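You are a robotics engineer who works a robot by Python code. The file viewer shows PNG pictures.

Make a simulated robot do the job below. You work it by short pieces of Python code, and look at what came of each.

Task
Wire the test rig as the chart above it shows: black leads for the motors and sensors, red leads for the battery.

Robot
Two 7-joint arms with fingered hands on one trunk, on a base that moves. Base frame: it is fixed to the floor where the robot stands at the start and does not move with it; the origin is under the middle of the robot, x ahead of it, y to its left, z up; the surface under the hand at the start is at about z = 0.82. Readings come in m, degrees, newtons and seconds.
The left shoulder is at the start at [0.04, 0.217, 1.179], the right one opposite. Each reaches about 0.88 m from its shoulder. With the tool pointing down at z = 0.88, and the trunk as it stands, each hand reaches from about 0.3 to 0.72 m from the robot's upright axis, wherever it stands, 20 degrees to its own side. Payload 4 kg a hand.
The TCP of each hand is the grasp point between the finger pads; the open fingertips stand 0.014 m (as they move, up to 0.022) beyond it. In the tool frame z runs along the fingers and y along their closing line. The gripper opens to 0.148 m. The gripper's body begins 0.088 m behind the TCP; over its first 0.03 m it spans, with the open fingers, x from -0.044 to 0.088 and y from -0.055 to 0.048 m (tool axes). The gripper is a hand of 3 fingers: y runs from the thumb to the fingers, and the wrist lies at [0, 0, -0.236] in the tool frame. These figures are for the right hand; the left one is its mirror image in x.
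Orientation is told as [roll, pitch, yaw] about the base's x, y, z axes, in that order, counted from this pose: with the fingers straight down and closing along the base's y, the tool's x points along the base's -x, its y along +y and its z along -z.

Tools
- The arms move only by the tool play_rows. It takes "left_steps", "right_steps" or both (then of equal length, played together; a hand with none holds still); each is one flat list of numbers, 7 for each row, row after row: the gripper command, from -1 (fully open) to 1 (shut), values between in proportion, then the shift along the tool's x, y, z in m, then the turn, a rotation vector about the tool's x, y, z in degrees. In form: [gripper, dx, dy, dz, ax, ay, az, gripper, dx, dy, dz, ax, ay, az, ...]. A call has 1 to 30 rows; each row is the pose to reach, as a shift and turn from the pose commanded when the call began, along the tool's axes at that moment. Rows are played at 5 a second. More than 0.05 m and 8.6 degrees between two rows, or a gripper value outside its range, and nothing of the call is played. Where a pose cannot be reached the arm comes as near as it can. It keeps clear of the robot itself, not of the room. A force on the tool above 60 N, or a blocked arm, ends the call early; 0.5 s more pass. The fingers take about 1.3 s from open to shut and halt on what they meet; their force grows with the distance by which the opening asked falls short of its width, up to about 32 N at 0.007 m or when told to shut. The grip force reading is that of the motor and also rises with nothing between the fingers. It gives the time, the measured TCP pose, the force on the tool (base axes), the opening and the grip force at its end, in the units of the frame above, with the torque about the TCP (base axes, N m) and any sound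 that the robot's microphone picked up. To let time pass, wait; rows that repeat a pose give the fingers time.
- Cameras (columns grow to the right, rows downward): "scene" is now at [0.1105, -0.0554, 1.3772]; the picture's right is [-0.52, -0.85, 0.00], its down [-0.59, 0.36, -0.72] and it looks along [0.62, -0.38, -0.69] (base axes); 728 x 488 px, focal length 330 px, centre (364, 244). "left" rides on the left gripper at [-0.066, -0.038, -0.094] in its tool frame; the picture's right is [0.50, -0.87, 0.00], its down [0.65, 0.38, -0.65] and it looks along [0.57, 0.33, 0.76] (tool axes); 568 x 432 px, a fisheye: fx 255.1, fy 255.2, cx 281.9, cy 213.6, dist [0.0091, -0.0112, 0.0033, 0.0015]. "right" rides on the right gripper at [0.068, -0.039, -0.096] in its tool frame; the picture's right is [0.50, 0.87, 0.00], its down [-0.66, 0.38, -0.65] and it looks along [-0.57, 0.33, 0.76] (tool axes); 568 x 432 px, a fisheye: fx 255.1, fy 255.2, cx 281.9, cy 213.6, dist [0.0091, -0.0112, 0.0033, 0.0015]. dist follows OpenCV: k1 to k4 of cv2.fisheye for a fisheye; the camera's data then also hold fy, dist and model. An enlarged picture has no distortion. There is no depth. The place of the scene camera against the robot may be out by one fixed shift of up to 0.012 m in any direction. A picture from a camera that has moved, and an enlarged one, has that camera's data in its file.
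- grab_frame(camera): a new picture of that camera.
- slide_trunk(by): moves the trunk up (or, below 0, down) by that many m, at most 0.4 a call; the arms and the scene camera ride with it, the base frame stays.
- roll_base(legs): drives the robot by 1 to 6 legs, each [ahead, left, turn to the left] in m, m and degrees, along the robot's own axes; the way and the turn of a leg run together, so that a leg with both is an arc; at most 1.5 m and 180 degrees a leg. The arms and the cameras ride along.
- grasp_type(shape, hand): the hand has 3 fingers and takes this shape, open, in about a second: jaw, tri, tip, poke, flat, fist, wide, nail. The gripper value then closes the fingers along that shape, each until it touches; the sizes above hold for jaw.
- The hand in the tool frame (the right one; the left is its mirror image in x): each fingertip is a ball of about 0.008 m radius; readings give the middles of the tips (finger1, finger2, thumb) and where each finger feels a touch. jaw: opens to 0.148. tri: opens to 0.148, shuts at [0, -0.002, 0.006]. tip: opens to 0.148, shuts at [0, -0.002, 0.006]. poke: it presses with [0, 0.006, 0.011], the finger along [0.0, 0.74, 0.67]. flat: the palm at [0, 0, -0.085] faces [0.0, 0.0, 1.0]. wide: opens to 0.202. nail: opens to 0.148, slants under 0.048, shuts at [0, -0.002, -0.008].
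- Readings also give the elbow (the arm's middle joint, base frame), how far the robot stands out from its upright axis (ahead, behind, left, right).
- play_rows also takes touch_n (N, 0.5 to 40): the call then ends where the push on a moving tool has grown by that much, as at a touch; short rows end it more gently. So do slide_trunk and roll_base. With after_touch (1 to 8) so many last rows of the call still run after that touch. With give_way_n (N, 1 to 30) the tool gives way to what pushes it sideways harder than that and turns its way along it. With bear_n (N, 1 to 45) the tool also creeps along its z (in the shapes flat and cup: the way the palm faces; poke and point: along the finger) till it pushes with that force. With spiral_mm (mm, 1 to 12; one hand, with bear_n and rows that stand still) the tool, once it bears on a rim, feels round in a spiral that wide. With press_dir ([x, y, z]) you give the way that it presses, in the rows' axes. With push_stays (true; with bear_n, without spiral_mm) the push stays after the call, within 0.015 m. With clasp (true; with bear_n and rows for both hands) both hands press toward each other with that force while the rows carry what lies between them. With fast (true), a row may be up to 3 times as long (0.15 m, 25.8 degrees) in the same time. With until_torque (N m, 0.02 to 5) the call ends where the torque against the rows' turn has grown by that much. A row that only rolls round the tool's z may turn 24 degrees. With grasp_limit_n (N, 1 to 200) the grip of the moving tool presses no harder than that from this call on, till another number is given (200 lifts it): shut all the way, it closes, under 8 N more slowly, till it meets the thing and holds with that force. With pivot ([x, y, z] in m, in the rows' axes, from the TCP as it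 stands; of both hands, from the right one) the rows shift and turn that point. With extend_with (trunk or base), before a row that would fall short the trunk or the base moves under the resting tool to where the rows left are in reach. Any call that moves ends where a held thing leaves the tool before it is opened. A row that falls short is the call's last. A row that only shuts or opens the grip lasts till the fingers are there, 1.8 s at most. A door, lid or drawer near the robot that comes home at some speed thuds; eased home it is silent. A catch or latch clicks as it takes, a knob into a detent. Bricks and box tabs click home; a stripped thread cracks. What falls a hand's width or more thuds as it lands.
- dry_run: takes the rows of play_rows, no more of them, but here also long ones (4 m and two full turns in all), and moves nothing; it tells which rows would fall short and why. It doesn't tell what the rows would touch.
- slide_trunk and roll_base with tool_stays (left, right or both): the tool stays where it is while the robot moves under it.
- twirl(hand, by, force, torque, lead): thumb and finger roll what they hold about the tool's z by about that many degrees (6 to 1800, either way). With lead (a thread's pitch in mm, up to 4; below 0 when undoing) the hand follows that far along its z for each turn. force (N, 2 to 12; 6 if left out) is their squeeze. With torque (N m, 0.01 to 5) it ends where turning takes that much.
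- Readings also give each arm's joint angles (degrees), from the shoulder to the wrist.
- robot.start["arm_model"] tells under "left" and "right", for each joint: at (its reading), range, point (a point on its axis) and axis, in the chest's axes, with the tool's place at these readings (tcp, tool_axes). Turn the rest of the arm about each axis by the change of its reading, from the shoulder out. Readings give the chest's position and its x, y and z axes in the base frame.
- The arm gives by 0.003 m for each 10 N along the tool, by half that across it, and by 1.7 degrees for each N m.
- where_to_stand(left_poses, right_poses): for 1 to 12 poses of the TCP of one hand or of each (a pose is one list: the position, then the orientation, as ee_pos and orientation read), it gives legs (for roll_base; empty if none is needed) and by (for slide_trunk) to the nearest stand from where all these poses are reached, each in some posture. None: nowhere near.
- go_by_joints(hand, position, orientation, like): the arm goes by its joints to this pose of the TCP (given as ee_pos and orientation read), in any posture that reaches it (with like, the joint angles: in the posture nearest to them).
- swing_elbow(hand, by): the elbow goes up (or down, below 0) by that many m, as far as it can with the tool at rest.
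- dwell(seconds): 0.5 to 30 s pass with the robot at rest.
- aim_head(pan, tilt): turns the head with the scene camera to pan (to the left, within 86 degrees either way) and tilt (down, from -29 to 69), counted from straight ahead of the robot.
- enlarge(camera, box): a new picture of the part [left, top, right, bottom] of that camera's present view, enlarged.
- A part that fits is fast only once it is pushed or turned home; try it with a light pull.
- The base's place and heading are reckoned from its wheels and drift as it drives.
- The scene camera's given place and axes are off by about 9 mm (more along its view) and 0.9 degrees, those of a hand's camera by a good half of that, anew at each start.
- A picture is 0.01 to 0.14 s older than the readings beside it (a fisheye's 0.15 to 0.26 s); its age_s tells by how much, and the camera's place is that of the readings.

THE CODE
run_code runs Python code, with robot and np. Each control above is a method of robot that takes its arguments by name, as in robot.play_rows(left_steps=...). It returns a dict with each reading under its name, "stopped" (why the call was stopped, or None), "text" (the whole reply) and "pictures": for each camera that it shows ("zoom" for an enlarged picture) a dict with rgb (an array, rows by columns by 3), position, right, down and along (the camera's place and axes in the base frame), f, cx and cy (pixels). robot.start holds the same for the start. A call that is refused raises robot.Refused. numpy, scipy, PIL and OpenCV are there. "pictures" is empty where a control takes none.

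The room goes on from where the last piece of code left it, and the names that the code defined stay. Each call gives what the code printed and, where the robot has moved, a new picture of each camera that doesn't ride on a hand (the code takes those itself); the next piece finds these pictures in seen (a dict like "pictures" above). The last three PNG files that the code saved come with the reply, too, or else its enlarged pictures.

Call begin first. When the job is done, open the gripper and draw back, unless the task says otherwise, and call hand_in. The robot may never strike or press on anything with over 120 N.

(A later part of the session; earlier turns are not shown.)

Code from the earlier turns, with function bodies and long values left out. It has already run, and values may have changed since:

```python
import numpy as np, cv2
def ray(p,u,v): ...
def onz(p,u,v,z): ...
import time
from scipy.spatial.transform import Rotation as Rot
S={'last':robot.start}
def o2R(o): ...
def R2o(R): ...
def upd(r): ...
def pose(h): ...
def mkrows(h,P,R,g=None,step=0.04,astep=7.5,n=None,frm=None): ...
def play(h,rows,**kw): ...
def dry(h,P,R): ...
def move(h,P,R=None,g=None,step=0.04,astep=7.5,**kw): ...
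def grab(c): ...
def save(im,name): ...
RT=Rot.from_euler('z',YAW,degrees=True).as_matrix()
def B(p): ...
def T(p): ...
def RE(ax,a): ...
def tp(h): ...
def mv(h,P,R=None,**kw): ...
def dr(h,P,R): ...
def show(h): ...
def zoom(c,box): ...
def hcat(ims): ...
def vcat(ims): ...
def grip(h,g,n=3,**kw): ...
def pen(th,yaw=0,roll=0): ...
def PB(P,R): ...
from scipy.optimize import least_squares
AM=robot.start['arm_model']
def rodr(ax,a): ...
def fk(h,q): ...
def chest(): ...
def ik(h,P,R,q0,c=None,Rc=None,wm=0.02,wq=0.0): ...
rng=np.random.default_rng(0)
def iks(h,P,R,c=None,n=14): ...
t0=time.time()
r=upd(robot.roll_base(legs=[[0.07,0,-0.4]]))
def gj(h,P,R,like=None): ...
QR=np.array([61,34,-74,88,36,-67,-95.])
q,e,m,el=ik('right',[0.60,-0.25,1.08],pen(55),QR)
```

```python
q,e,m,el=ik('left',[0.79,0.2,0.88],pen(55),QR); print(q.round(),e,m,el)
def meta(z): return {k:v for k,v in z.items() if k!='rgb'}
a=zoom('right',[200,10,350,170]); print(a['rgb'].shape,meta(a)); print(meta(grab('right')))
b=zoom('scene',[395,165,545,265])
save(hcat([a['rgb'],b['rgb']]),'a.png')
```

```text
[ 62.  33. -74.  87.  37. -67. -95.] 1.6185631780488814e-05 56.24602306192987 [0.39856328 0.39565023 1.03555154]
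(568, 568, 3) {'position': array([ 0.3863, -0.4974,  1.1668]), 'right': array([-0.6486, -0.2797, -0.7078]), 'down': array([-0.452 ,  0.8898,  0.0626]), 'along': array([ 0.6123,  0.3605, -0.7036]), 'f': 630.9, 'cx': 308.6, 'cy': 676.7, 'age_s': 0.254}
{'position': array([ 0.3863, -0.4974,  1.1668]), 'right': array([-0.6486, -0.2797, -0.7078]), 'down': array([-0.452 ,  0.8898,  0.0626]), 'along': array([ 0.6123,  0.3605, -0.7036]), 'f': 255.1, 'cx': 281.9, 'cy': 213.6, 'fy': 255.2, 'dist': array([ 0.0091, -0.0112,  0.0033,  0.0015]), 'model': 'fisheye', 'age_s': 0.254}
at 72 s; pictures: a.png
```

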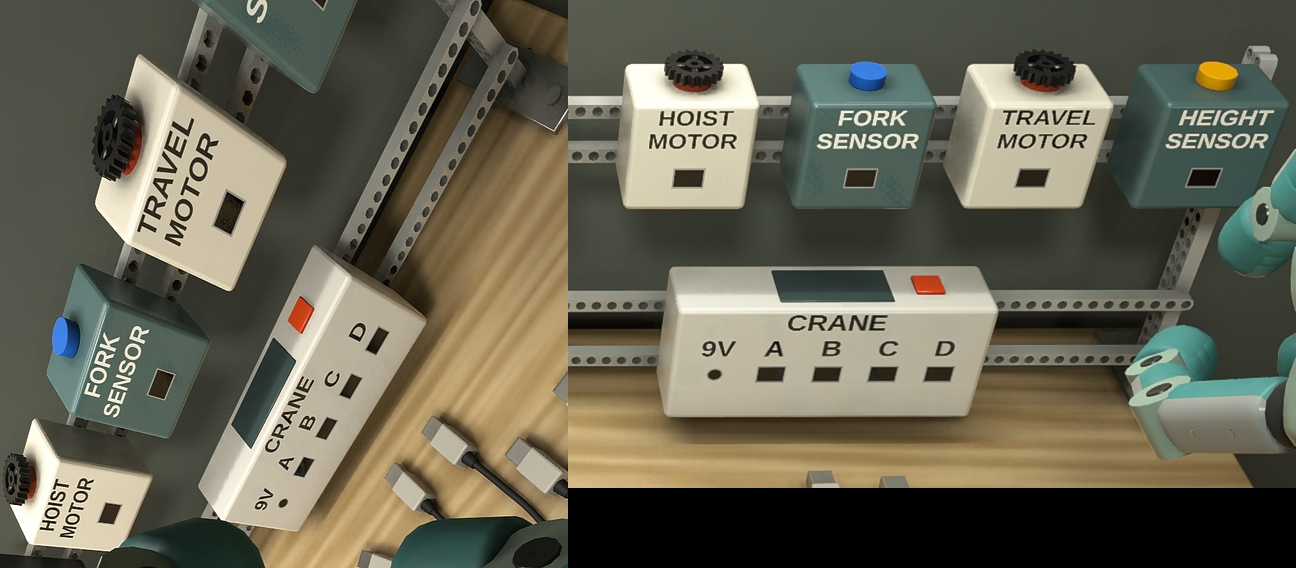

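```python
def tri(rays):
    A=np.zeros((3,3)); b=np.zeros(3)
    for o,d in rays:
        M=np.eye(3)-np.outer(d,d); A+=M; b+=M@o
    x=np.linalg.solve(A,b)
    return x,[np.linalg.norm(np.cross(x-o,d)) for o,d in rays]
obs=dict(hoist=((110,513),(688-568,178)),fork=((161,384),(860-568,178)),travel=((229,212),(1032-568,178)),k9=((283,503),(714-568,374)),kA=((304,466),(770-568,374)),kB=((326,428),(826-568,374)),kC=((351,386),(882-568,374)),kD=((378,340),(939-568,374)))
for n,(u1,u2) in obs.items():
    x,e=tri([ray(a,*u1),ray(b,*u2)]); print(n,T(x).round(4),np.round(e,4))
```

```text
hoist [ 0.8215 -0.1219  0.9881] [0.0025 0.0025]
fork [ 0.822  -0.2006  0.9881] [0.0027 0.0027]
travel [ 0.8226 -0.2794  0.9881] [0.0029 0.0029]
k9 [ 0.8224 -0.1473  0.8713] [0.0027 0.0027]
kA [ 0.8238 -0.1759  0.8702] [0.0028 0.0028]
kB [ 0.8236 -0.204   0.8706] [0.0029 0.0029]
kC [ 0.8242 -0.2325  0.87  ] [0.0028 0.0028]
kD [ 0.8243 -0.2612  0.8699] [0.0028 0.0028]
at 72 s; pictures: none, as the robot has not moved
```

```python
from scipy import ndimage as ndi
COR={'left':np.zeros(6),'right':np.zeros(6),'scene':np.zeros(6)}
def campose(p,cor=None):
    # T-frame position and axes (columns right, down, along), with calibration
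    c=COR[p['cam']] if cor is None else cor
    R=RT.T@np.array([p['right'],p['down'],p['along']]).T
    if 'Rn' not in p:
        U,_,V=np.linalg.svd(R); p['Rn']=U@V
    R=p['Rn']
    return T(p['position'])+R@c[:3],R@Rot.from_rotvec(c[3:]).as_matrix()
def proj(p,X,cor=None):
    o,R=campose(p,cor); Xc=(np.asarray(X,float)-o)@R
    if p.get('dist') is not None:
        r=np.hypot(Xc[...,0],Xc[...,1]); th=np.arctan2(r,Xc[...,2]); k=p['dist']
        td=th*(1+k[0]*th**2+k[1]*th**4+k[2]*th**6+k[3]*th**8); s=td/np.maximum(r,1e-9)
        return np.stack([p['f']*Xc[...,0]*s+p['cx'],p.get('fy',p['f'])*Xc[...,1]*s+p['cy']],-1)
    return np.stack([p['f']*Xc[...,0]/Xc[...,2]+p['cx'],p['f']*Xc[...,1]/Xc[...,2]+p['cy']],-1)
def rayT(p,u,v,cor=None):
    o,R=campose(p,cor)
    if p.get('dist') is not None:
        K=np.array([[p['f'],0,p['cx']],[0,p.get('fy',p['f']),p['cy']],[0,0,1]])
        xy=cv2.fisheye.undistortPoints(np.array([[[u,v]]],float),K,np.array(p['dist'],float)).ravel()
    else: xy=np.array([(u-p['cx'])/p['f'],(v-p['cy'])/p['f']])
    d=R@np.r_[xy,1]; return o,d/np.linalg.norm(d)
def onpl(p,u,v,ax,val):
    o,d=rayT(p,u,v); return o+d*(val-o[ax])/d[ax]
def grab(c):
    p=dict(robot.grab_frame(camera=c)['pictures'][c]); p['cam']=c; return p
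def zoom(c,box):
    p=dict(robot.enlarge(camera=c,box=[float(x) for x in box])['pictures']['zoom']); p['cam']=c
    if c!='scene': p['tcp']=tp(c)
    return p
def zat(c,X,hw=45,full=None):
    f=grab(c) if full is None else full
    u,v=proj(f,X); H,W=f['rgb'].shape[:2]
    hv=hw if c!='scene' else hw*488/728
    if not(0<u<W and 0<v<H): return None
    u=np.clip(u,hw,W-hw); v=np.clip(v,hv,H-hv)
    return zoom(c,[u-hw,v-hv,u+hw,v+hv])
def rect(p,C,eu,ev,hu,hv,res):
    us=np.arange(-hu,hu+res/2,res); vs=np.arange(-hv,hv+res/2,res)
    X=np.array(C)+us[None,:,None]*np.array(eu)+vs[:,None,None]*np.array(ev)
    uv=proj(p,X).astype(np.float32)-0.5
    return cv2.remap(np.ascontiguousarray(p['rgb']),uv[...,0],uv[...,1],cv2.INTER_LINEAR),X
PORT={'hoist':[0.822,-0.122,0.988],'fork':[0.822,-0.2006,0.988],'travel':[0.822,-0.2794,0.988],'height':[0.822,-0.358,0.988],
      'k9':[0.823,-0.1473,0.870],'kA':[0.823,-0.1759,0.870],'kB':[0.823,-0.204,0.870],'kC':[0.823,-0.2325,0.870],'kD':[0.823,-0.2612,0.870]}
PORT={k:np.array(v) for k,v in PORT.items()}
VIEWS=[]
def survey(c,names,hw=40):
    f=grab(c); out=[]
    for n in names:
        z=zat(c,PORT[n],hw,f)
        if z is not None: out.append((n,z))
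    VIEWS.append(out); return out
def strip(out,h=0.016,res=0.0002):
    return hcat([rect(z,PORT[n],[0,-1,0],[0,0,-1],h,h,res)[0] for n,z in out])
RN=list(PORT)
rows=[]
grip('right',-1,6)
for P,R in [([0.70,-0.22,0.98],pen(60)),([0.70,-0.15,0.95],pen(75,-25)),([0.70,-0.27,0.98],pen(50,25)),([0.70,-0.22,0.98],pen(70,0,-35)),([0.70,-0.22,1.0],pen(70,0,40))]:
    d=dr('right',P,R)
    if 'every row' not in d: print(d); continue
    mv('right',P,R); grip('right',-1,3); show('right')
    rows.append(strip(survey('right',RN)))
save(vcat(rows),'a.png')
```

```text
right T pos [ 0.7    -0.2206  0.9805] ori [-59.6   0.1  89.7] F [-0.8 -1.4 -0.1] w 0.1459 gf 0.0 elbow [ 0.37 -0.47  1.1 ] q [71.3, 48.2, -80.5, 118.2, 44.6, -86.7, -77.2]
right T pos [ 0.6998 -0.1487  0.9478] ori [-75.1  -0.2  65.1] F [0.4 0.6 0.5] w 0.1459 gf 0.0 elbow [ 0.41 -0.32  0.99] q [57.2, 21.7, -77.9, 105.5, 32.5, -132.4, -44.2]
right T pos [ 0.7012 -0.2698  0.9816] ori [-5.020e+01 -1.000e-01  1.153e+02] F [-0.2 -0.2 -0.1] w 0.1459 gf 0.1 elbow [ 0.31 -0.52  1.17] q [89.2, 60.9, -97.2, 105.2, 73.0, -42.3, -135.5]
right T pos [ 0.7002 -0.2199  0.9805] ori [-69.9  35.2  90.1] F [ 0.  -0.1  0.4] w 0.1459 gf 0.0 elbow [ 0.39 -0.44  1.1 ] q [74.7, 41.8, -96.3, 118.4, 31.7, -106.7, -84.2]
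right T pos [ 0.6994 -0.2198  0.9991] ori [-69.9 -40.   89.7] F [-0.2  0.3  0.5] w 0.1459 gf 0.0 elbow [ 0.31 -0.5   1.08] q [61.8, 56.1, -76.3, 119.3, 16.1, -58.4, -44.1]
at 89 s; pictures: scene, a.png
```

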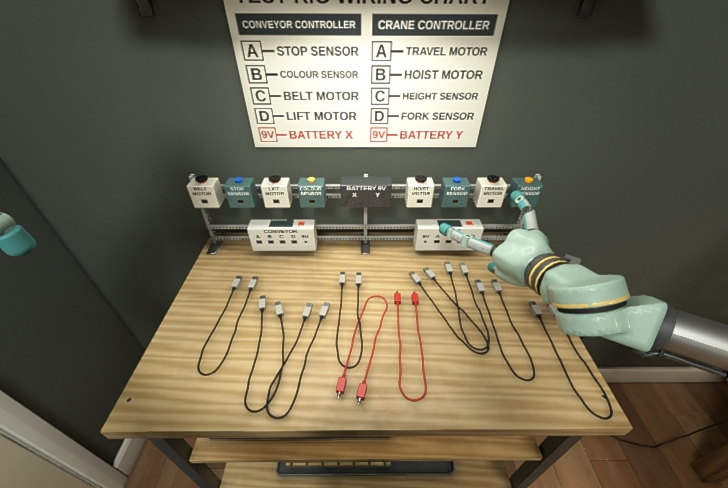

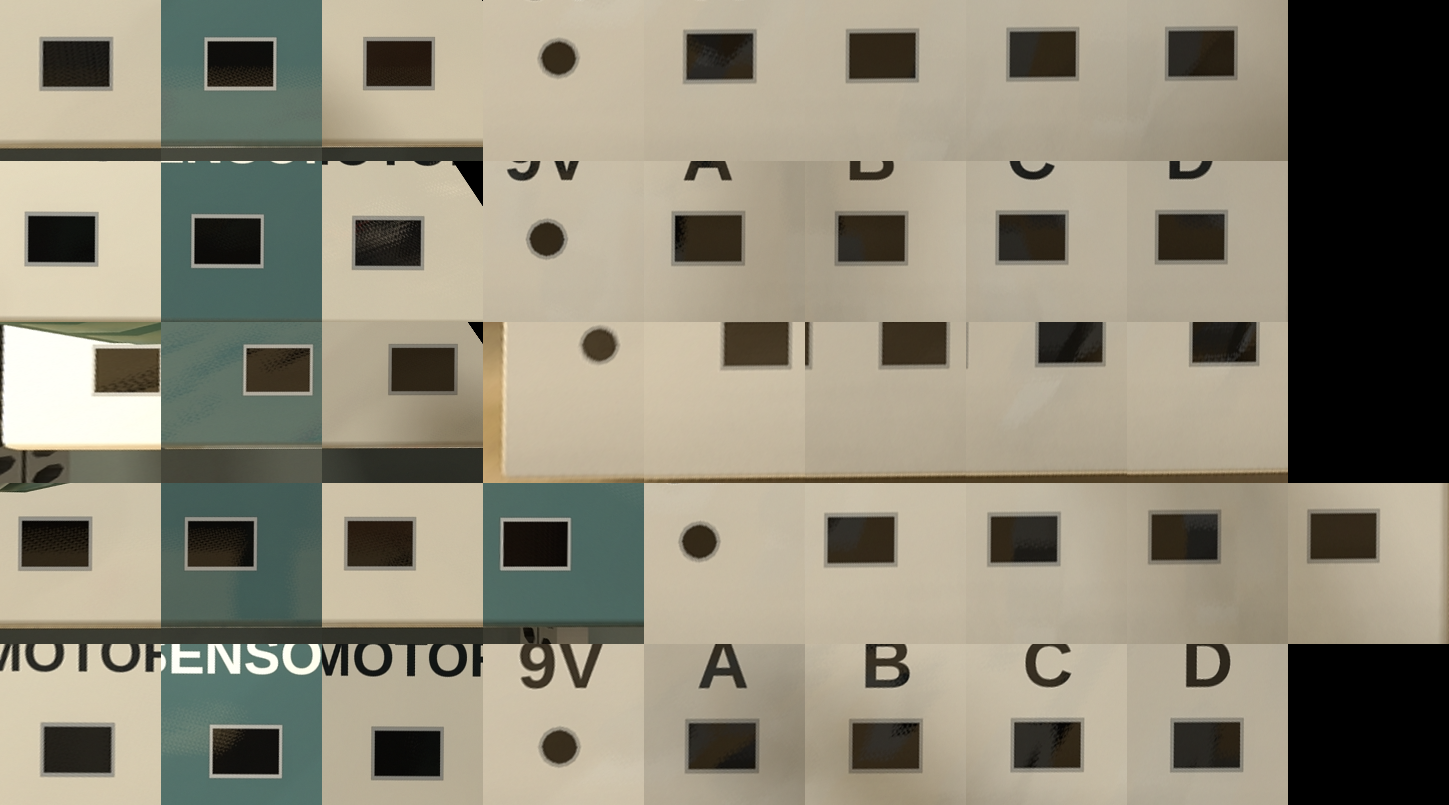

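```python
def isround(n): return n in ('k9','c9','bX','bY')
def detect(z,n,srch=0.013,res=0.0001):
    h=0.009+srch
    im,X=rect(z,PORT[n],[0,-1,0],[0,0,-1],h,h,res)
    g=im.astype(np.float32).mean(2)
    k=np.arange(-0.008,0.008+res/2,res); U,V=np.meshgrid(k,k)
    if isround(n): inn=np.hypot(U,V)<0.0032; out=(np.hypot(U,V)<0.0039)&~inn
    else: inn=(abs(U)<0.0064)&(abs(V)<0.0046); out=(abs(U)<0.0072)&(abs(V)<0.0054)&~inn
    edge=inn&~ndi.binary_erosion(inn,iterations=8)
    ker=out/out.sum()-0.7*edge/edge.sum()-0.3*inn/inn.sum()
    sc=cv2.filter2D(np.log(g+15),-1,ker.astype(np.float32))
    m=int(0.009/res); sc[:m]=-9; sc[-m:]=-9; sc[:,:m]=-9; sc[:,-m:]=-9
    i,j=np.unravel_index(sc.argmax(),sc.shape)
    w=np.clip(sc[i-6:i+7,j-6:j+7]-0.85*sc[i,j],0,None); P=(X[i-6:i+7,j-6:j+7]*w[...,None]).sum((0,1))/w.sum()
    return P,sc[i,j]
def getobs(views,srch=0.013):
    O=[]
    for vi,v in enumerate(views):
        for n,z in v:
            P,s=detect(z,n,srch); O.append(dict(v=vi,n=n,z=z,uv=proj(z,P),s=s))
    return O
def BA(O,cams,names,fixed=()):
    vs=sorted({o['v'] for o in O})
    def unpack(x):
        C={c:x[6*i:6*i+6] for i,c in enumerate(cams)}; k=6*len(cams)
        Pn={n:x[k+3*i:k+3*i+3] for i,n in enumerate(names)}; k+=3*len(names)
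        V={v:x[k+6*i:k+6*i+6] for i,v in enumerate(vs)}
        return C,Pn,V
    def f(x):
        C,Pn,V=unpack(x); r=[]
        for o in O:
            c=C.get(o['z']['cam'],COR[o['z']['cam']])+V[o['v']]; P=Pn.get(o['n'],PORT[o['n']])
            r+=list((proj(o['z'],P,c)-o['uv'])/o['z']['f']/0.0006)
        for v in vs: r+=list(V[v]/np.array([.0003]*3+[.0015]*3))
        for c in cams: r+=list(C[c]/np.array([.01]*3+[.02]*3))
        return np.array(r)
    x0=np.r_[np.concatenate([COR[c] for c in cams]),np.concatenate([PORT[n] for n in names]),np.zeros(6*len(vs))]
    s=least_squares(f,x0,loss='soft_l1',x_scale=0.001,max_nfev=25)
    return (*unpack(s.x),s.fun[:2*len(O)].reshape(-1,2))
O=getobs(VIEWS); print(np.round([o['s'] for o in O],2))
C,Pn,V,res=BA(O,['right'],RN)
print(C); print(np.linalg.norm(res,axis=1).round(1))
for n in Pn: print(n,Pn[n].round(4))
for v in V: print(V[v].round(4))
```

```text
[1.15 1.42 1.17 0.87 0.98 0.92 0.89 0.93 1.51 1.58 1.16 0.9  0.94 0.83
 0.96 0.97 0.91 0.74 0.85 0.72 0.77 0.82 1.02 1.05 1.24 1.32 1.14 1.53
 0.9  0.9  0.95 0.84 0.87 1.03 1.42 1.52 0.85 0.83 0.77 0.95 0.93]
{'right': array([ 0.00181847,  0.00101898,  0.00301926,  0.00064376,  0.00162223,
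       -0.0007283 ])}
[0.5 0.7 0.3 0.1 0.1 0.2 0.4 0.6 0.4 0.2 0.3 0.4 0.3 0.2 0.3 0.7 0.8 0.3
 0.5 0.3 0.2 0.1 0.2 0.4 0.4 0.2 0.4 0.1 0.4 0.2 0.3 0.1 0.4 0.5 0.5 1.9
 0.2 0.4 0.4 0.2 0.2]
hoist [ 0.8228 -0.1195  0.9869]
fork [ 0.8238 -0.1986  0.9866]
travel [ 0.8247 -0.2776  0.9863]
height [ 0.8233 -0.3552  0.987 ]
k9 [ 0.8226 -0.1456  0.8705]
kA [ 0.8232 -0.1739  0.8703]
kB [ 0.8234 -0.2022  0.8703]
kC [ 0.8239 -0.2306  0.8702]
kD [ 0.8241 -0.2589  0.8701]
[ 0.0004 -0.0002  0.0001 -0.0002  0.      0.0012]
[-0.0011 -0.002  -0.0003  0.002  -0.0005 -0.0012]
[ 0.0008  0.0037  0.0004 -0.0013  0.0005 -0.0005]
[ 0.0013 -0.0001  0.001   0.0004  0.0016  0.0007]
[-0.0057  0.0008 -0.0006 -0.0003 -0.0005 -0.0007]
at 89 s; pictures: none, as the robot has not moved
```

```python
def BA(O,cams,names,sv=0.0003,sa=0.0015):
    vs=sorted({o['v'] for o in O})
    def unpack(x):
        C={c:x[6*i:6*i+6] for i,c in enumerate(cams)}; k=6*len(cams)
        Pn={n:x[k+3*i:k+3*i+3] for i,n in enumerate(names)}; k+=3*len(names)
        V={v:x[k+6*i:k+6*i+6] for i,v in enumerate(vs)}
        return C,Pn,V
    def f(x):
        C,Pn,V=unpack(x); r=[]
        for o in O:
            c=C.get(o['z']['cam'],COR[o['z']['cam']])+V[o['v']]; P=Pn.get(o['n'],PORT[o['n']])
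            r+=list((proj(o['z'],P,c)-o['uv'])/o['z']['f']/0.0005)
        for v in vs: r+=list(V[v]/np.array([sv]*3+[sa]*3))
        for c in cams: r+=list(C[c]/np.array([.01]*3+[.02]*3))
        return np.array(r)
    x0=np.concatenate([COR[c] for c in cams]+[PORT[n] for n in names]+[np.zeros(6*len(vs))])
    s=least_squares(f,x0,method='lm')
    return (*unpack(s.x),s.fun[:2*len(O)].reshape(-1,2))
C,Pn,V,res=BA(O,['right'],RN)
print(C); print(np.linalg.norm(res,axis=1).round(1))
for n in Pn: print(n,Pn[n].round(4))
for v in V: print(V[v].round(4))
for v in VIEWS:
    z=v[0][1]; o,R=campose(z); p,Rt=z['tcp']; print((Rt.T@(o-p)).round(4),(Rt.T@R).round(3).ravel())
```

```text
{'right': array([-0.00247969, -0.00106754,  0.01411088,  0.00077646,  0.00515743,
       -0.00485607])}
[0.5 0.6 0.7 0.2 0.3 0.1 0.5 0.5 0.4 0.3 0.2 0.2 0.3 0.  0.  0.4 0.7 0.1
 0.3 0.4 0.1 0.3 0.4 0.2 0.5 0.5 0.5 0.  0.4 0.3 0.3 0.2 0.5 0.7 0.5 0.2
 0.1 0.3 0.2 0.1 0.4]
hoist [ 0.8258 -0.1171  0.9838]
fork [ 0.8272 -0.1938  0.9838]
travel [ 0.8286 -0.2706  0.9838]
height [1360.0813 -799.8753 -558.1227]
k9 [ 0.8262 -0.1428  0.8707]
kA [ 0.8268 -0.1702  0.8706]
kB [ 0.8272 -0.1978  0.8707]
kC [ 0.8277 -0.2253  0.8707]
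kD [ 0.8281 -0.2529  0.8707]
[ 0.0005 -0.0003  0.0004 -0.0001  0.0001  0.0014]
[-0.      0.0001 -0.0005  0.0008 -0.     -0.0002]
[-0.      0.0003 -0.0005 -0.0009  0.0006 -0.0009]
[-0.0003 -0.      0.0003  0.0002 -0.0002 -0.    ]
[-0.0001 -0.      0.0002 -0.0001 -0.0004 -0.0003]
[ 0.0667 -0.0393 -0.0958] [ 0.501 -0.654 -0.567  0.865  0.379  0.328  0.001 -0.655  0.756]
[ 0.0681 -0.0407 -0.0952] [ 0.501 -0.653 -0.568  0.866  0.379  0.327  0.001 -0.656  0.755]
[ 0.0679 -0.038  -0.096 ] [ 0.5   -0.656 -0.566  0.866  0.378  0.326  0.    -0.653  0.757]
[ 0.0669 -0.0372 -0.0959] [ 0.5   -0.655 -0.567  0.866  0.378  0.327  0.001 -0.654  0.756]
[ 0.0691 -0.0399 -0.0972] [ 0.5   -0.655 -0.567  0.866  0.378  0.327  0.001 -0.655  0.756]
at 89 s; pictures: none, as the robot has not moved
```

```python
r=robot.grab_frame(camera='right'); print(r.keys())
PORT['bY']=np.array([0.822,-0.027,0.987]); RN=list(PORT)
for n in RN: PORT[n][0]=0.825
rows=[]
for P,R in [([0.72,-0.33,1.0],pen(70,0,0)),([0.64,-0.28,1.02],pen(70)),([0.73,-0.12,1.0],pen(70)),([0.73,-0.05,0.96],pen(70)),([0.73,-0.20,0.93],pen(70))]:
    d=dr('right',P,R)
    if 'every row' not in d: print(d); continue
    mv('right',P,R); upd(robot.dwell(seconds=1)); show('right')
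    rows.append(strip(survey('right',RN)))
save(vcat(rows),'a.png')
for v in VIEWS[5:]:
    z=v[0][1]; o,R=campose(z); p,Rt=z['tcp']; print((Rt.T@(o-p)).round(4),(Rt.T@R).round(3).ravel())
```

```text
dict_keys(['stopped', 'text', 'taken', 'pictures'])
right T pos [ 0.7197 -0.3323  1.0005] ori [-70.   -0.2  90.1] F [0.3 0.4 1. ] w 0.1459 gf 0.0 elbow [ 0.3  -0.53  1.13] q [74.6, 62.8, -88.4, 113.0, 23.3, -58.9, -79.6]
right T pos [ 0.6395 -0.2792  1.0192] ori [-70.   -0.1  90.1] F [0.1 0.  0.4] w 0.1459 gf 0.1 elbow [ 0.29 -0.53  1.13] q [74.9, 63.7, -88.5, 133.7, 30.4, -83.0, -68.9]
right T pos [ 0.732  -0.1205  0.9995] ori [-70.    0.3  90.2] F [0.7 0.9 0. ] w 0.1459 gf 0.1 elbow [ 0.43 -0.39  1.09] q [74.6, 32.5, -87.5, 111.8, 34.6, -95.4, -64.7]
right T pos [ 0.7301 -0.0486  0.9605] ori [-69.9   0.   89.6] F [ 0.4 -0.1  0.3] w 0.1459 gf 0.1 elbow [ 0.44 -0.32  1.06] q [69.7, 21.4, -88.0, 104.3, 31.2, -100.4, -60.6]
right T pos [ 0.7286 -0.1985  0.9301] ori [-70.3   0.1  90. ] F [-0.7  0.2 -0.9] w 0.1459 gf 0.1 elbow [ 0.38 -0.44  1.08] q [68.9, 42.9, -93.2, 109.2, 18.0, -78.6, -63.7]
[ 0.0665 -0.0384 -0.0956] [ 0.501 -0.655 -0.565  0.865  0.379  0.329 -0.002 -0.653  0.757]
[ 0.0666 -0.04   -0.0943] [ 0.499 -0.655 -0.567  0.867  0.377  0.326  0.    -0.654  0.756]
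[ 0.0645 -0.0401 -0.0964] [ 0.501 -0.657 -0.563  0.865  0.379  0.329 -0.003 -0.652  0.758]
[ 0.0675 -0.0383 -0.0958] [ 0.5   -0.656 -0.566  0.866  0.378  0.327 -0.    -0.654  0.757]
[ 0.0688 -0.0372 -0.0932] [ 0.499 -0.655 -0.567  0.867  0.377  0.326  0.    -0.654  0.756]
at 101 s; pictures: scene, a.png
```

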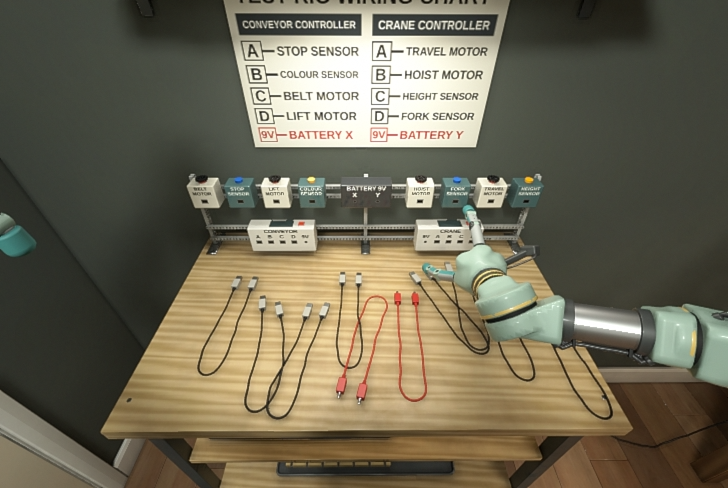

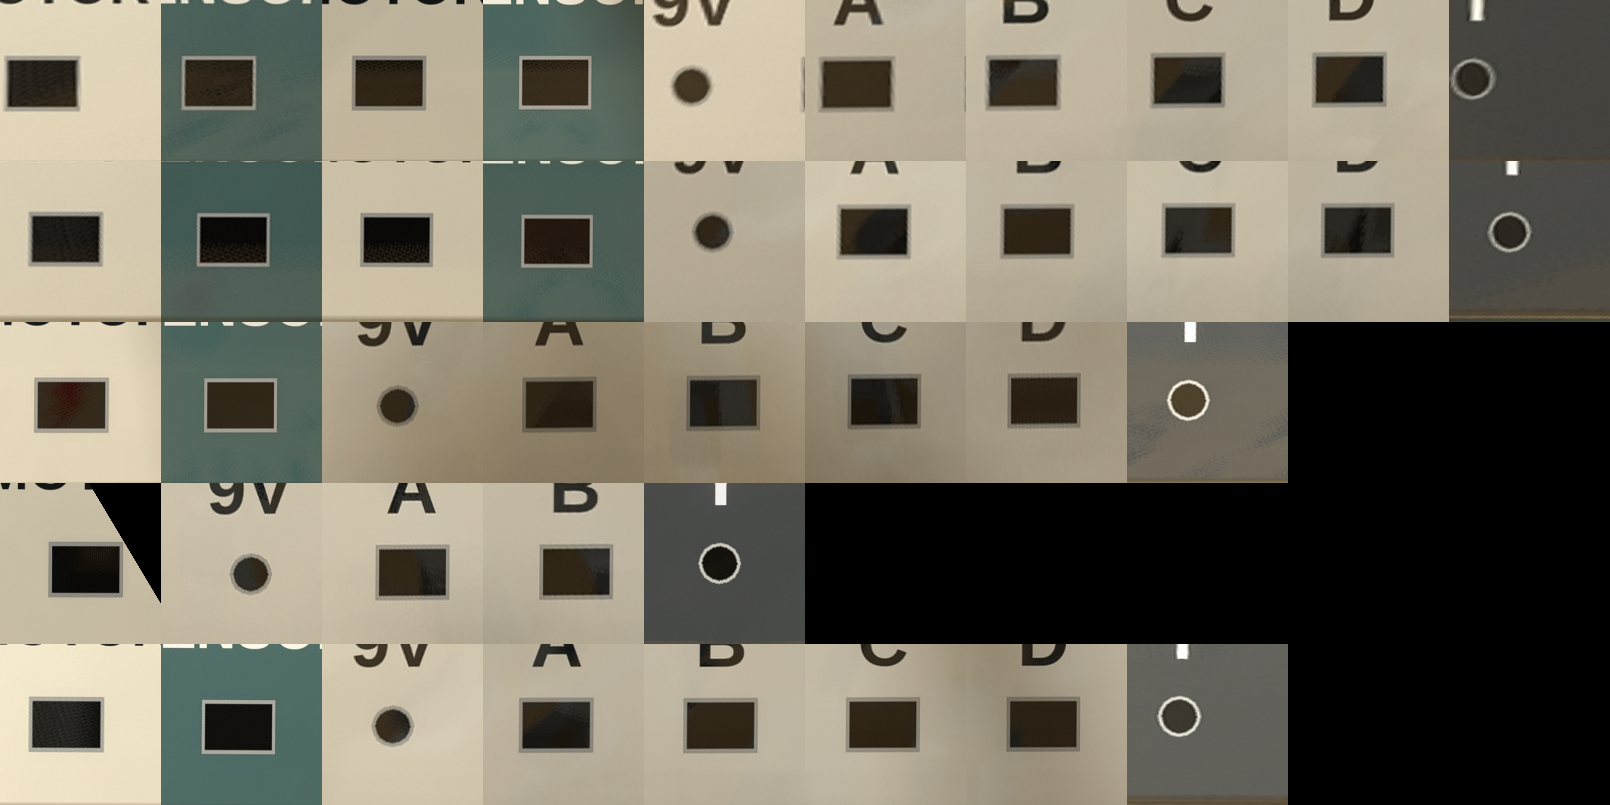

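```python
O=getobs(VIEWS)
C,Pn,V,res=BA(O,['right'],RN,sv=0.001)
print(C); print(np.linalg.norm(res,axis=1).round(1))
for n in Pn: print(n,Pn[n].round(4))
for v in V: print(V[v].round(4))
print(robot.grab_frame(camera='right')['text'])
for i in range(4):
    r=upd(robot.dwell(seconds=0.5)); print(r['right_ee_pos'],r['right_orientation'],grab('right')['position'],grab('right')['along'])
```

```text
{'right': array([-0.00227777,  0.00027577,  0.01116592,  0.00011978,  0.00494229,
       -0.00462264])}
[0.  0.4 0.2 0.1 0.1 0.1 0.2 0.1 0.3 0.2 0.1 0.5 0.9 0.3 0.1 0.4 0.3 0.3
 0.2 0.4 0.1 0.1 0.3 0.3 0.4 0.6 0.2 0.1 0.2 0.2 0.3 0.3 0.5 1.1 0.7 0.3
 0.3 0.4 0.5 0.3 0.5 0.2 0.5 0.5 0.2 0.4 0.4 0.3 0.4 0.4 0.4 0.5 0.5 0.3
 0.  0.3 0.1 0.2 0.2 0.1 0.6 0.3 0.4 0.2 0.6 0.4 0.1 0.1 0.2 0.1 0.4 0.2
 0.1 0.2 1.  0.2 0.2 0.5 0.5 0.4 0.3 0.7]
hoist [ 0.8268 -0.115   0.984 ]
fork [ 0.8281 -0.1931  0.9839]
travel [ 0.8294 -0.2712  0.9839]
height [ 0.8308 -0.3493  0.9839]
k9 [ 0.8271 -0.1411  0.8688]
kA [ 0.8276 -0.1691  0.8688]
kB [ 0.828  -0.1971  0.8688]
kC [ 0.8286 -0.2251  0.8688]
kD [ 0.8289 -0.2532  0.8688]
bY [ 0.8253 -0.0219  0.9839]
[ 0.0008 -0.0006  0.0009 -0.0004 -0.0004  0.001 ]
[ 0.0001  0.0005 -0.0002  0.0003  0.0003 -0.0005]
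[ 0.0005  0.0002 -0.0001 -0.0001  0.0006 -0.0004]
[-0.0006 -0.0004  0.0006  0.0003  0.0006  0.0004]
[-0.0005 -0.0002  0.0007  0.0004  0.0001  0.0004]
[-0.0003 -0.0004 -0.      0.     -0.001   0.0004]
[ 0.0002  0.0005 -0.0008 -0.0004  0.0007 -0.0007]
[ 0.001   0.0001 -0.0002 -0.0006  0.     -0.0001]
[-0.0003 -0.0001 -0.     -0.0001 -0.0007  0.0001]
[-0.001   0.0004 -0.0007  0.0005 -0.0002 -0.0006]
taken
[0.602, -0.4558, 0.9301] [-70.3, 0.1, 68.1] [ 0.5066 -0.4916  0.9968] [ 0.7697  0.3006 -0.5632]
[0.602, -0.4558, 0.9301] [-70.3, 0.1, 68.1] [ 0.5066 -0.4916  0.9968] [ 0.7697  0.3006 -0.5633]
[0.602, -0.4559, 0.9301] [-70.4, 0.1, 68.1] [ 0.5066 -0.4916  0.9968] [ 0.7697  0.3006 -0.5633]
[0.602, -0.4559, 0.9301] [-70.2, 0.0, 68.1] [ 0.5066 -0.4916  0.9968] [ 0.7697  0.3005 -0.5633]
at 103 s; pictures: scene
```

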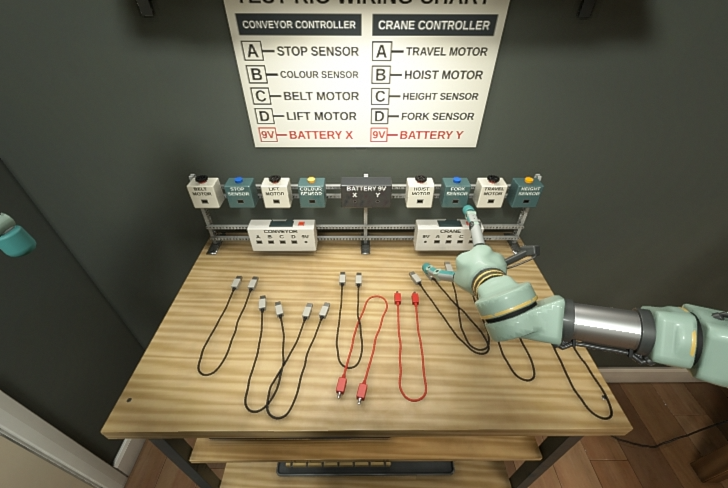

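```python
COR['right']=C['right'].copy()
old={n:B(Pn[n]) for n in Pn}
YAW=-20.94; RT=RE('z',YAW)
for v in VIEWS:
    for n,z in v: z.pop('Rn',None)
PORT={n:T(old[n]) for n in old}
for n in PORT: print(n,PORT[n].round(4))
yc=PORT['bY'][1]+0.020
for a_,b_ in dict(colour='hoist',lift='fork',stop='travel',belt='height',c9='k9',cD='kA',cC='kB',cB='kC',cA='kD',bX='bY').items():
    PORT[a_]=PORT[b_].copy(); PORT[a_][1]=2*yc-PORT[b_][1]
LN=['colour','lift','stop','belt','c9','cD','cC','cB','cA','bX']
mv('right',[0.66,-0.36,1.05],pen(65))
q,e,m,el=ik('left',[0.62,0.27,1.08],pen(55),QR)
gj('left',[0.62,0.27,1.08],pen(55),q); show('left')
rows=[]
for P,R in [([0.70,0.20,0.98],pen(60)),([0.70,0.13,0.95],pen(75,25)),([0.70,0.25,0.98],pen(50,-25)),([0.70,0.20,0.98],pen(70,0,35)),([0.70,0.20,1.0],pen(70,0,-40)),([0.72,0.31,1.0],pen(70,0,0)),([0.64,0.26,1.02],pen(70)),([0.73,0.10,1.0],pen(70)),([0.73,0.03,0.96],pen(70)),([0.73,0.18,0.93],pen(70))]:
    d=dr('left',P,R)
    if 'every row' not in d: print(d); continue
    mv('left',P,R); upd(robot.dwell(seconds=1))
    rows.append(strip(survey('left',LN+['bY']),res=0.0003))
save(vcat(rows),'a.png')
```

```text
hoist [ 0.8248 -0.1289  0.984 ]
fork [ 0.8247 -0.207   0.9839]
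travel [ 0.8248 -0.2851  0.9839]
height [ 0.8248 -0.3631  0.9839]
k9 [ 0.8246 -0.1549  0.8688]
kA [ 0.8247 -0.1829  0.8688]
kB [ 0.8246 -0.2109  0.8688]
kC [ 0.8247 -0.239   0.8688]
kD [ 0.8245 -0.267   0.8688]
bY [ 0.8248 -0.0357  0.9839]
left T pos [0.6195 0.2694 1.0799] ori [-55.    0.   89.7] F [0.1 0.7 0.4] w 0.1478 gf 0.0 elbow [0.31 0.52 1.17] q [87.3, 62.7, -75.6, 134.3, 74.9, -97.9, -77.8]
at 138 s; pictures: scene, a.png
```

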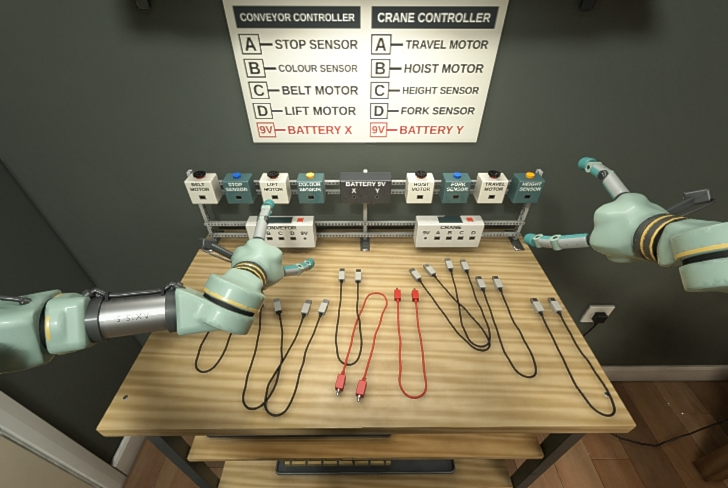

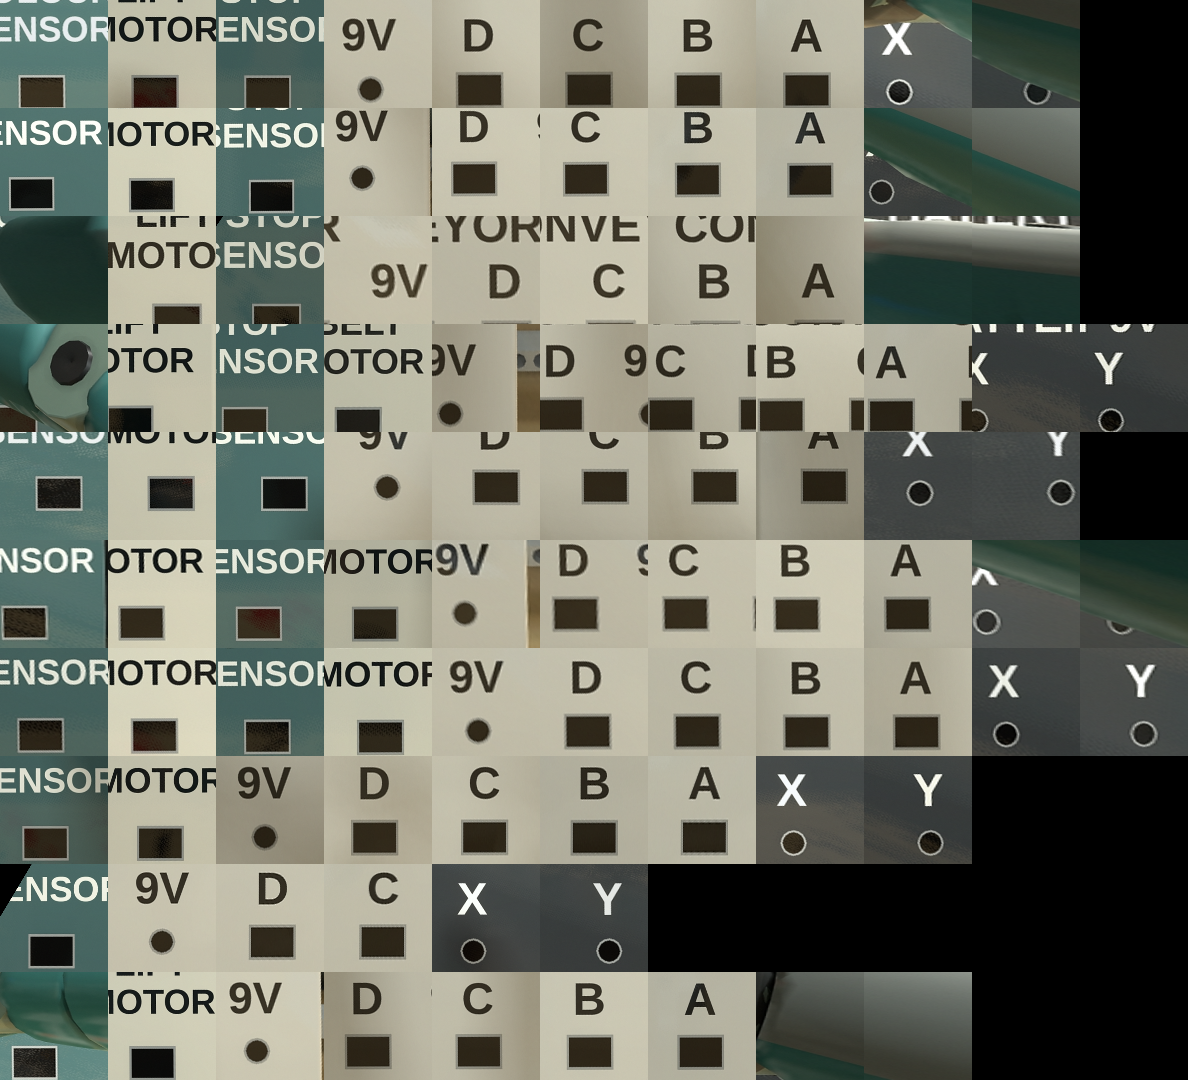

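```python
def fitcam(O,c):
    f=lambda x: np.concatenate([(proj(o['z'],PORT[o['n']],x)-o['uv'])/o['z']['f']/0.003 for o in O])
    s=least_squares(f,COR[c],loss='cauchy',x_scale=0.01); return s.x,np.linalg.norm(s.fun.reshape(-1,2),axis=1)
LV=VIEWS[10:]
O=[o for o in getobs([LV[i] for i in (1,4,6,7,8)]) if o['n'] not in('bX','bY')]
COR['left'],e=fitcam(O,'left'); print(COR['left'].round(4),e.round(1))
O=getobs(LV,0.005)
COR['left'],e=fitcam(O,'left'); print(COR['left'].round(4))
O=[o for o,ee in zip(O,e) if ee<3 and o['s']>0.6]; print(len(O))
C,Pn,V,res=BA(O,['left'],LN+['bY'],sv=0.0007,sa=0.001)
print(C); print(np.linalg.norm(res,axis=1).round(1))
for n in Pn: print(n,Pn[n].round(4),PORT[n].round(4))
for v in V: print(V[v].round(4))
```

```text
[ 0.0078  0.0032 -0.0077  0.007   0.0016  0.0026] [ 4.4  1.3  2.5  4.1  3.8  3.6  3.4  3.6  7.2  9.3 13.2  6.7  7.3  8.
  8.7  9.9  0.8  0.2  0.9  2.2  0.3  0.2  0.3  0.3  0.7  1.5  1.8  1.
  1.1  1.1  1.4  1.4  0.3  0.6  0.6  0.6]
[ 0.0071  0.0035 -0.0087  0.006   0.0046  0.0052]
50
{'left': array([ 0.0030641 , -0.00362318, -0.01429952,  0.00423922,  0.00534192,
        0.00916614])}
[0.3 0.3 0.3 0.2 0.6 0.4 0.4 0.6 0.3 0.1 0.1 0.2 0.1 0.4 0.  0.4 0.1 0.5
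 0.4 0.3 0.1 0.4 0.6 0.  0.1 0.  0.2 0.3 0.7 0.4 0.2 0.2 0.3 0.1 0.3 0.3
 0.2 0.3 0.2 0.2 0.  0.2 0.3 0.2 0.3 0.4 0.4 0.2 0.4 0.2]
colour [0.8251 0.1069 0.9849] [0.8248 0.0974 0.984 ]
lift [0.8251 0.1847 0.9851] [0.8247 0.1755 0.9839]
stop [0.8253 0.2623 0.9852] [0.8248 0.2536 0.9839]
belt [0.8254 0.3401 0.9853] [0.8248 0.3317 0.9839]
c9 [0.8251 0.133  0.8704] [0.8246 0.1235 0.8688]
cD [0.8251 0.161  0.8705] [0.8247 0.1514 0.8688]
cC [0.8251 0.1889 0.8706] [0.8246 0.1795 0.8688]
cB [0.8251 0.2168 0.8707] [0.8247 0.2075 0.8688]
cA [0.8251 0.2447 0.8707] [0.8245 0.2356 0.8688]
bX [0.8252 0.014  0.9846] [0.8248 0.0043 0.9839]
bY [ 0.8248 -0.0357  0.9839] [ 0.8248 -0.0357  0.9839]
[ 0.0003 -0.      0.0002 -0.0002  0.0007  0.0002]
[-0.0002  0.0001 -0.     -0.     -0.0001 -0.0001]
[-0.      0.0003 -0.0004 -0.0003 -0.0002 -0.0002]
[-0.0003 -0.0005  0.0002  0.0005 -0.0006  0.0006]
[ 0.0004 -0.0002  0.0004  0.0003  0.0004 -0.0006]
[-0.0004  0.0003 -0.0001 -0.0002  0.0002 -0.0004]
[ 0.0001  0.0001 -0.0005 -0.     -0.0003  0.0005]
at 138 s; pictures: none, as the robot has not moved
```

```python
yc=-0.0109; XF=0.8248; ZH=0.869; ZD=0.984
for i,(a_,b_) in enumerate([('colour','hoist'),('lift','fork'),('stop','travel'),('belt','height')]):
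    PORT[a_]=np.array([XF,yc+0.118+0.078*i,ZD]); PORT[b_]=np.array([XF,yc-0.118-0.078*i,ZD])
for i,(a_,b_) in enumerate([('c9','k9'),('cD','kA'),('cC','kB'),('cB','kC'),('cA','kD')]):
    PORT[a_]=np.array([XF,yc+0.144+0.028*i,ZH]); PORT[b_]=np.array([XF,yc-0.144-0.028*i,ZH])
PORT['bX']=np.array([XF,yc+0.025,ZD]); PORT['bY']=np.array([XF,yc-0.025,ZD])
COR['left']=C['left'].copy()
for c,vs in (('left',LV),('right',VIEWS[:10])):
    O=getobs(vs,0.004); _,e=fitcam(O,c); O=[o for o,ee in zip(O,e) if ee<3 and o['s']>0.6]
    C,Pn,V,res=BA(O,[c],[],sv=0.0006,sa=0.001); COR[c]=C[c].copy()
    print(c,len(O),COR[c].round(4),np.linalg.norm(res,axis=1).max().round(1),np.std(list(V.values()),axis=0).round(4))
mv('left',[0.64,0.42,1.08],pen(65)); mv('right',[0.64,-0.44,1.08],pen(65))
upd(robot.dwell(seconds=1))
out=survey('scene',list(PORT),hw=60)
save(vcat([strip(out[:10],h=0.02,res=0.0003),strip(out[10:],h=0.02,res=0.0003)]),'a.png')
```

```text
left 90 [ 0.0019 -0.0034 -0.0147  0.0045  0.0057  0.0067] 1.1 [0.0003 0.0005 0.0005 0.0004 0.0007 0.0006]
right 80 [-0.0023  0.0002  0.0115  0.0005  0.0044 -0.0053] 1.0 [0.0006 0.0003 0.0005 0.0003 0.0005 0.0004]
at 143 s; pictures: scene, a.png
```

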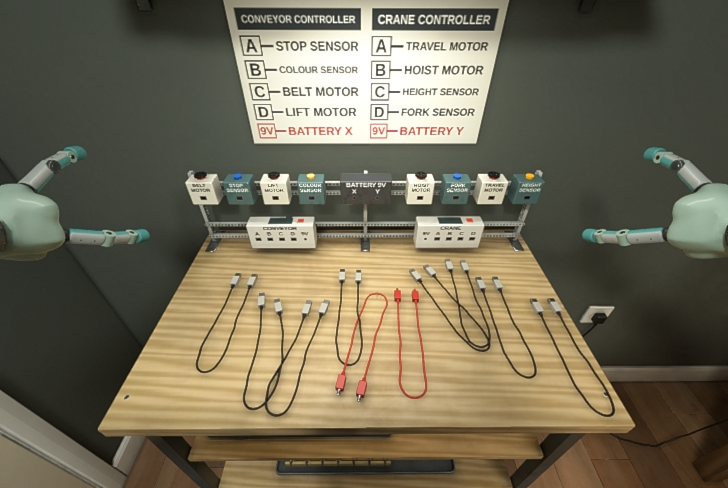

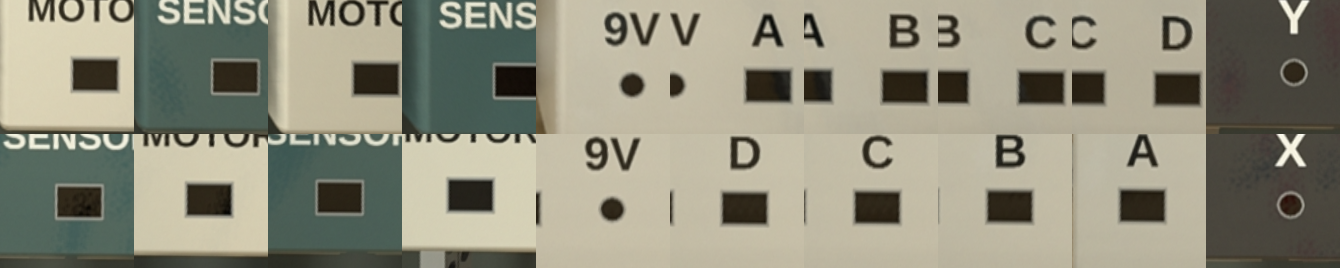

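```python
O=getobs([out],0.014)
for it in range(2):
    COR['scene'],e=fitcam(O,'scene'); O=getobs([out],0.003)
s=least_squares(lambda x: np.concatenate([(proj(o['z'],PORT[o['n']],x)-o['uv'])/o['z']['f']/0.0003 for o in O]),COR['scene'],x_scale=0.01)
COR['scene']=s.x; print(s.x.round(4),np.abs(s.fun).max())
def topmap(z=0.825,name='map.png',x=(0.40,0.84),y=(-0.45,0.43),res=0.0006):
    f=grab('scene'); C0=[(x[0]+x[1])/2,(y[0]+y[1])/2,z]
    im,X=rect(f,C0,[0,-1,0],[-1,0,0],(y[1]-y[0])/2,(x[1]-x[0])/2,res)
    uv=proj(f,X); u0,v0=uv.reshape(-1,2).min(0); u1,v1=uv.reshape(-1,2).max(0)
    u0=max(u0,0);v0=max(v0,0);u1=min(u1,728);v1=min(v1,488)
    nu=int(np.ceil((u1-u0)/230)); nv=int(np.ceil((v1-v0)/150))
    for i in range(nu):
        for j in range(nv):
            bx=[u0+(u1-u0)*i/nu,v0+(v1-v0)*j/nv,u0+(u1-u0)*(i+1)/nu,v0+(v1-v0)*(j+1)/nv]
            zz=zoom('scene',[max(0,bx[0]-2),max(0,bx[1]-2),min(728,bx[2]+2),min(488,bx[3]+2)])
            m=(uv[...,0]>=bx[0])&(uv[...,0]<=bx[2])&(uv[...,1]>=bx[1])&(uv[...,1]<=bx[3])
            im[m]=rect(zz,C0,[0,-1,0],[-1,0,0],(y[1]-y[0])/2,(x[1]-x[0])/2,res)[0][m]
    im=np.ascontiguousarray(im)
    for yy in np.arange(-0.45,0.45,0.05):
        u=int((y[1]-yy)/res); cv2.line(im,(u,0),(u,10),(0,0,255),1); cv2.putText(im,'%.2f'%yy,(u-18,24),0,0.4,(0,0,255),1)
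    for xx in np.arange(0.4,0.85,0.05):
        v=int((x[1]-xx)/res); cv2.line(im,(0,v),(10,v),(0,0,255),1); cv2.putText(im,'%.2f'%xx,(12,v+4),0,0.4,(0,0,255),1)
    for yy in np.arange(-0.45,0.45,0.05):
        for xx in np.arange(0.4,0.85,0.05): cv2.circle(im,(int((y[1]-yy)/res),int((x[1]-xx)/res)),1,(0,0,255),-1)
    save(im,name); return im
_=topmap()
```

```text
[-0.0022 -0.0001  0.0137  0.0039 -0.0038 -0.0077] 0.5628831382921983
at 143 s; pictures: map.png
```

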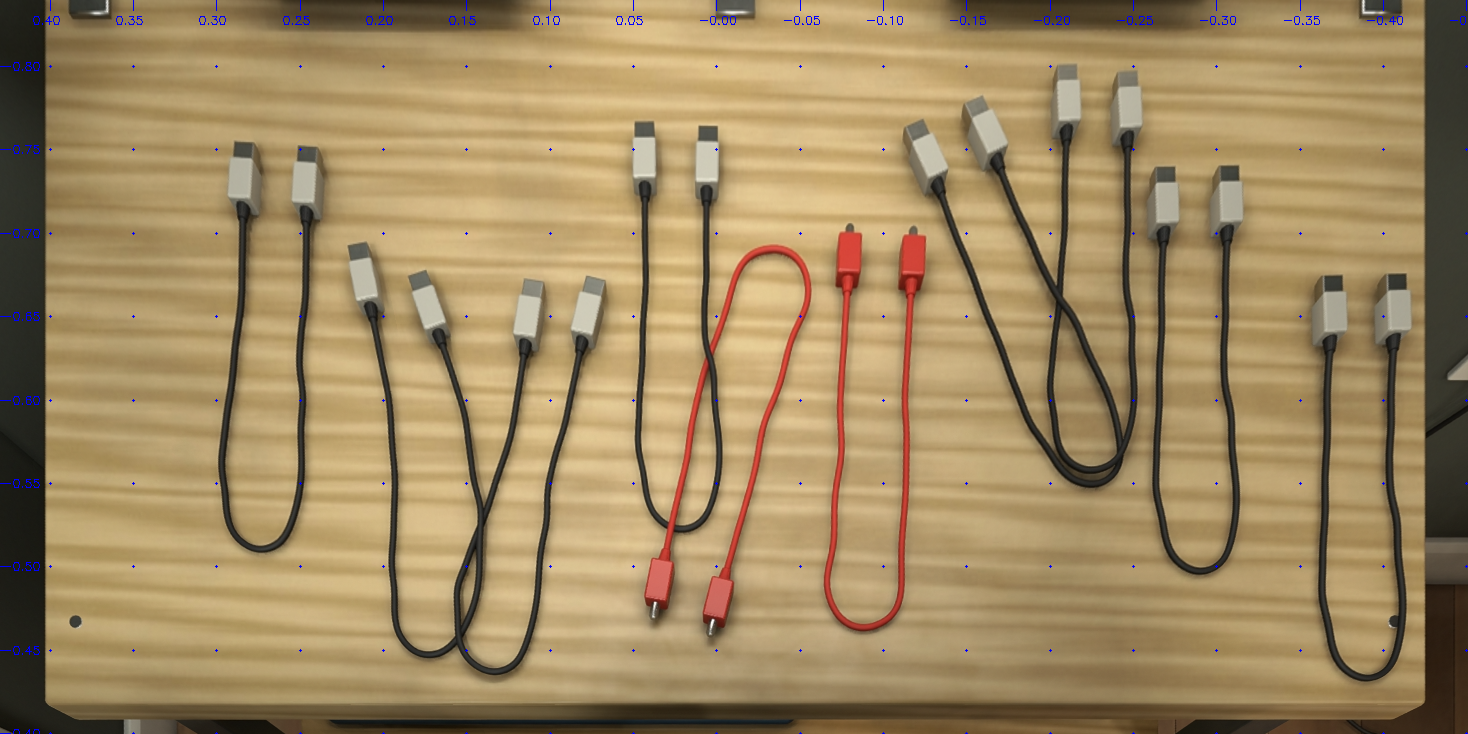

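```python
grip('right',0.55,6)
mv('right',[0.70,-0.30,0.95],pen(55))
mv('right',[0.69,-0.306,0.875],pen(55)); upd(robot.dwell(seconds=1)); show('right')
f=grab('right'); a=zat('right',[0.718,-0.306,0.825],48,f)
mv('right',[0.72,-0.22,0.88],pen(55)); upd(robot.dwell(seconds=1)); show('right')
f2=grab('right'); b=zat('right',[0.718,-0.306,0.825],55,f2)
save(vcat([hcat([f['rgb'],f2['rgb']]),hcat([a['rgb'],b['rgb']])]),'a.png')
```

```text
right T pos [ 0.6917 -0.3055  0.8755] ori [-54.8   0.2  90. ] F [0.4 0.1 0.5] w 0.0327 gf 0.1 elbow [ 0.33 -0.51  1.11] q [75.4, 55.5, -100.5, 109.1, 31.0, -61.0, -77.1]
right T pos [ 0.7196 -0.2188  0.8808] ori [-55.3  -0.2  89.9] F [ 0.  -0.9 -0.5] w 0.0327 gf 0.0 elbow [ 0.38 -0.45  1.09] q [75.0, 43.0, -98.1, 105.6, 35.6, -71.6, -72.0]
at 153 s; pictures: scene, a.png
```

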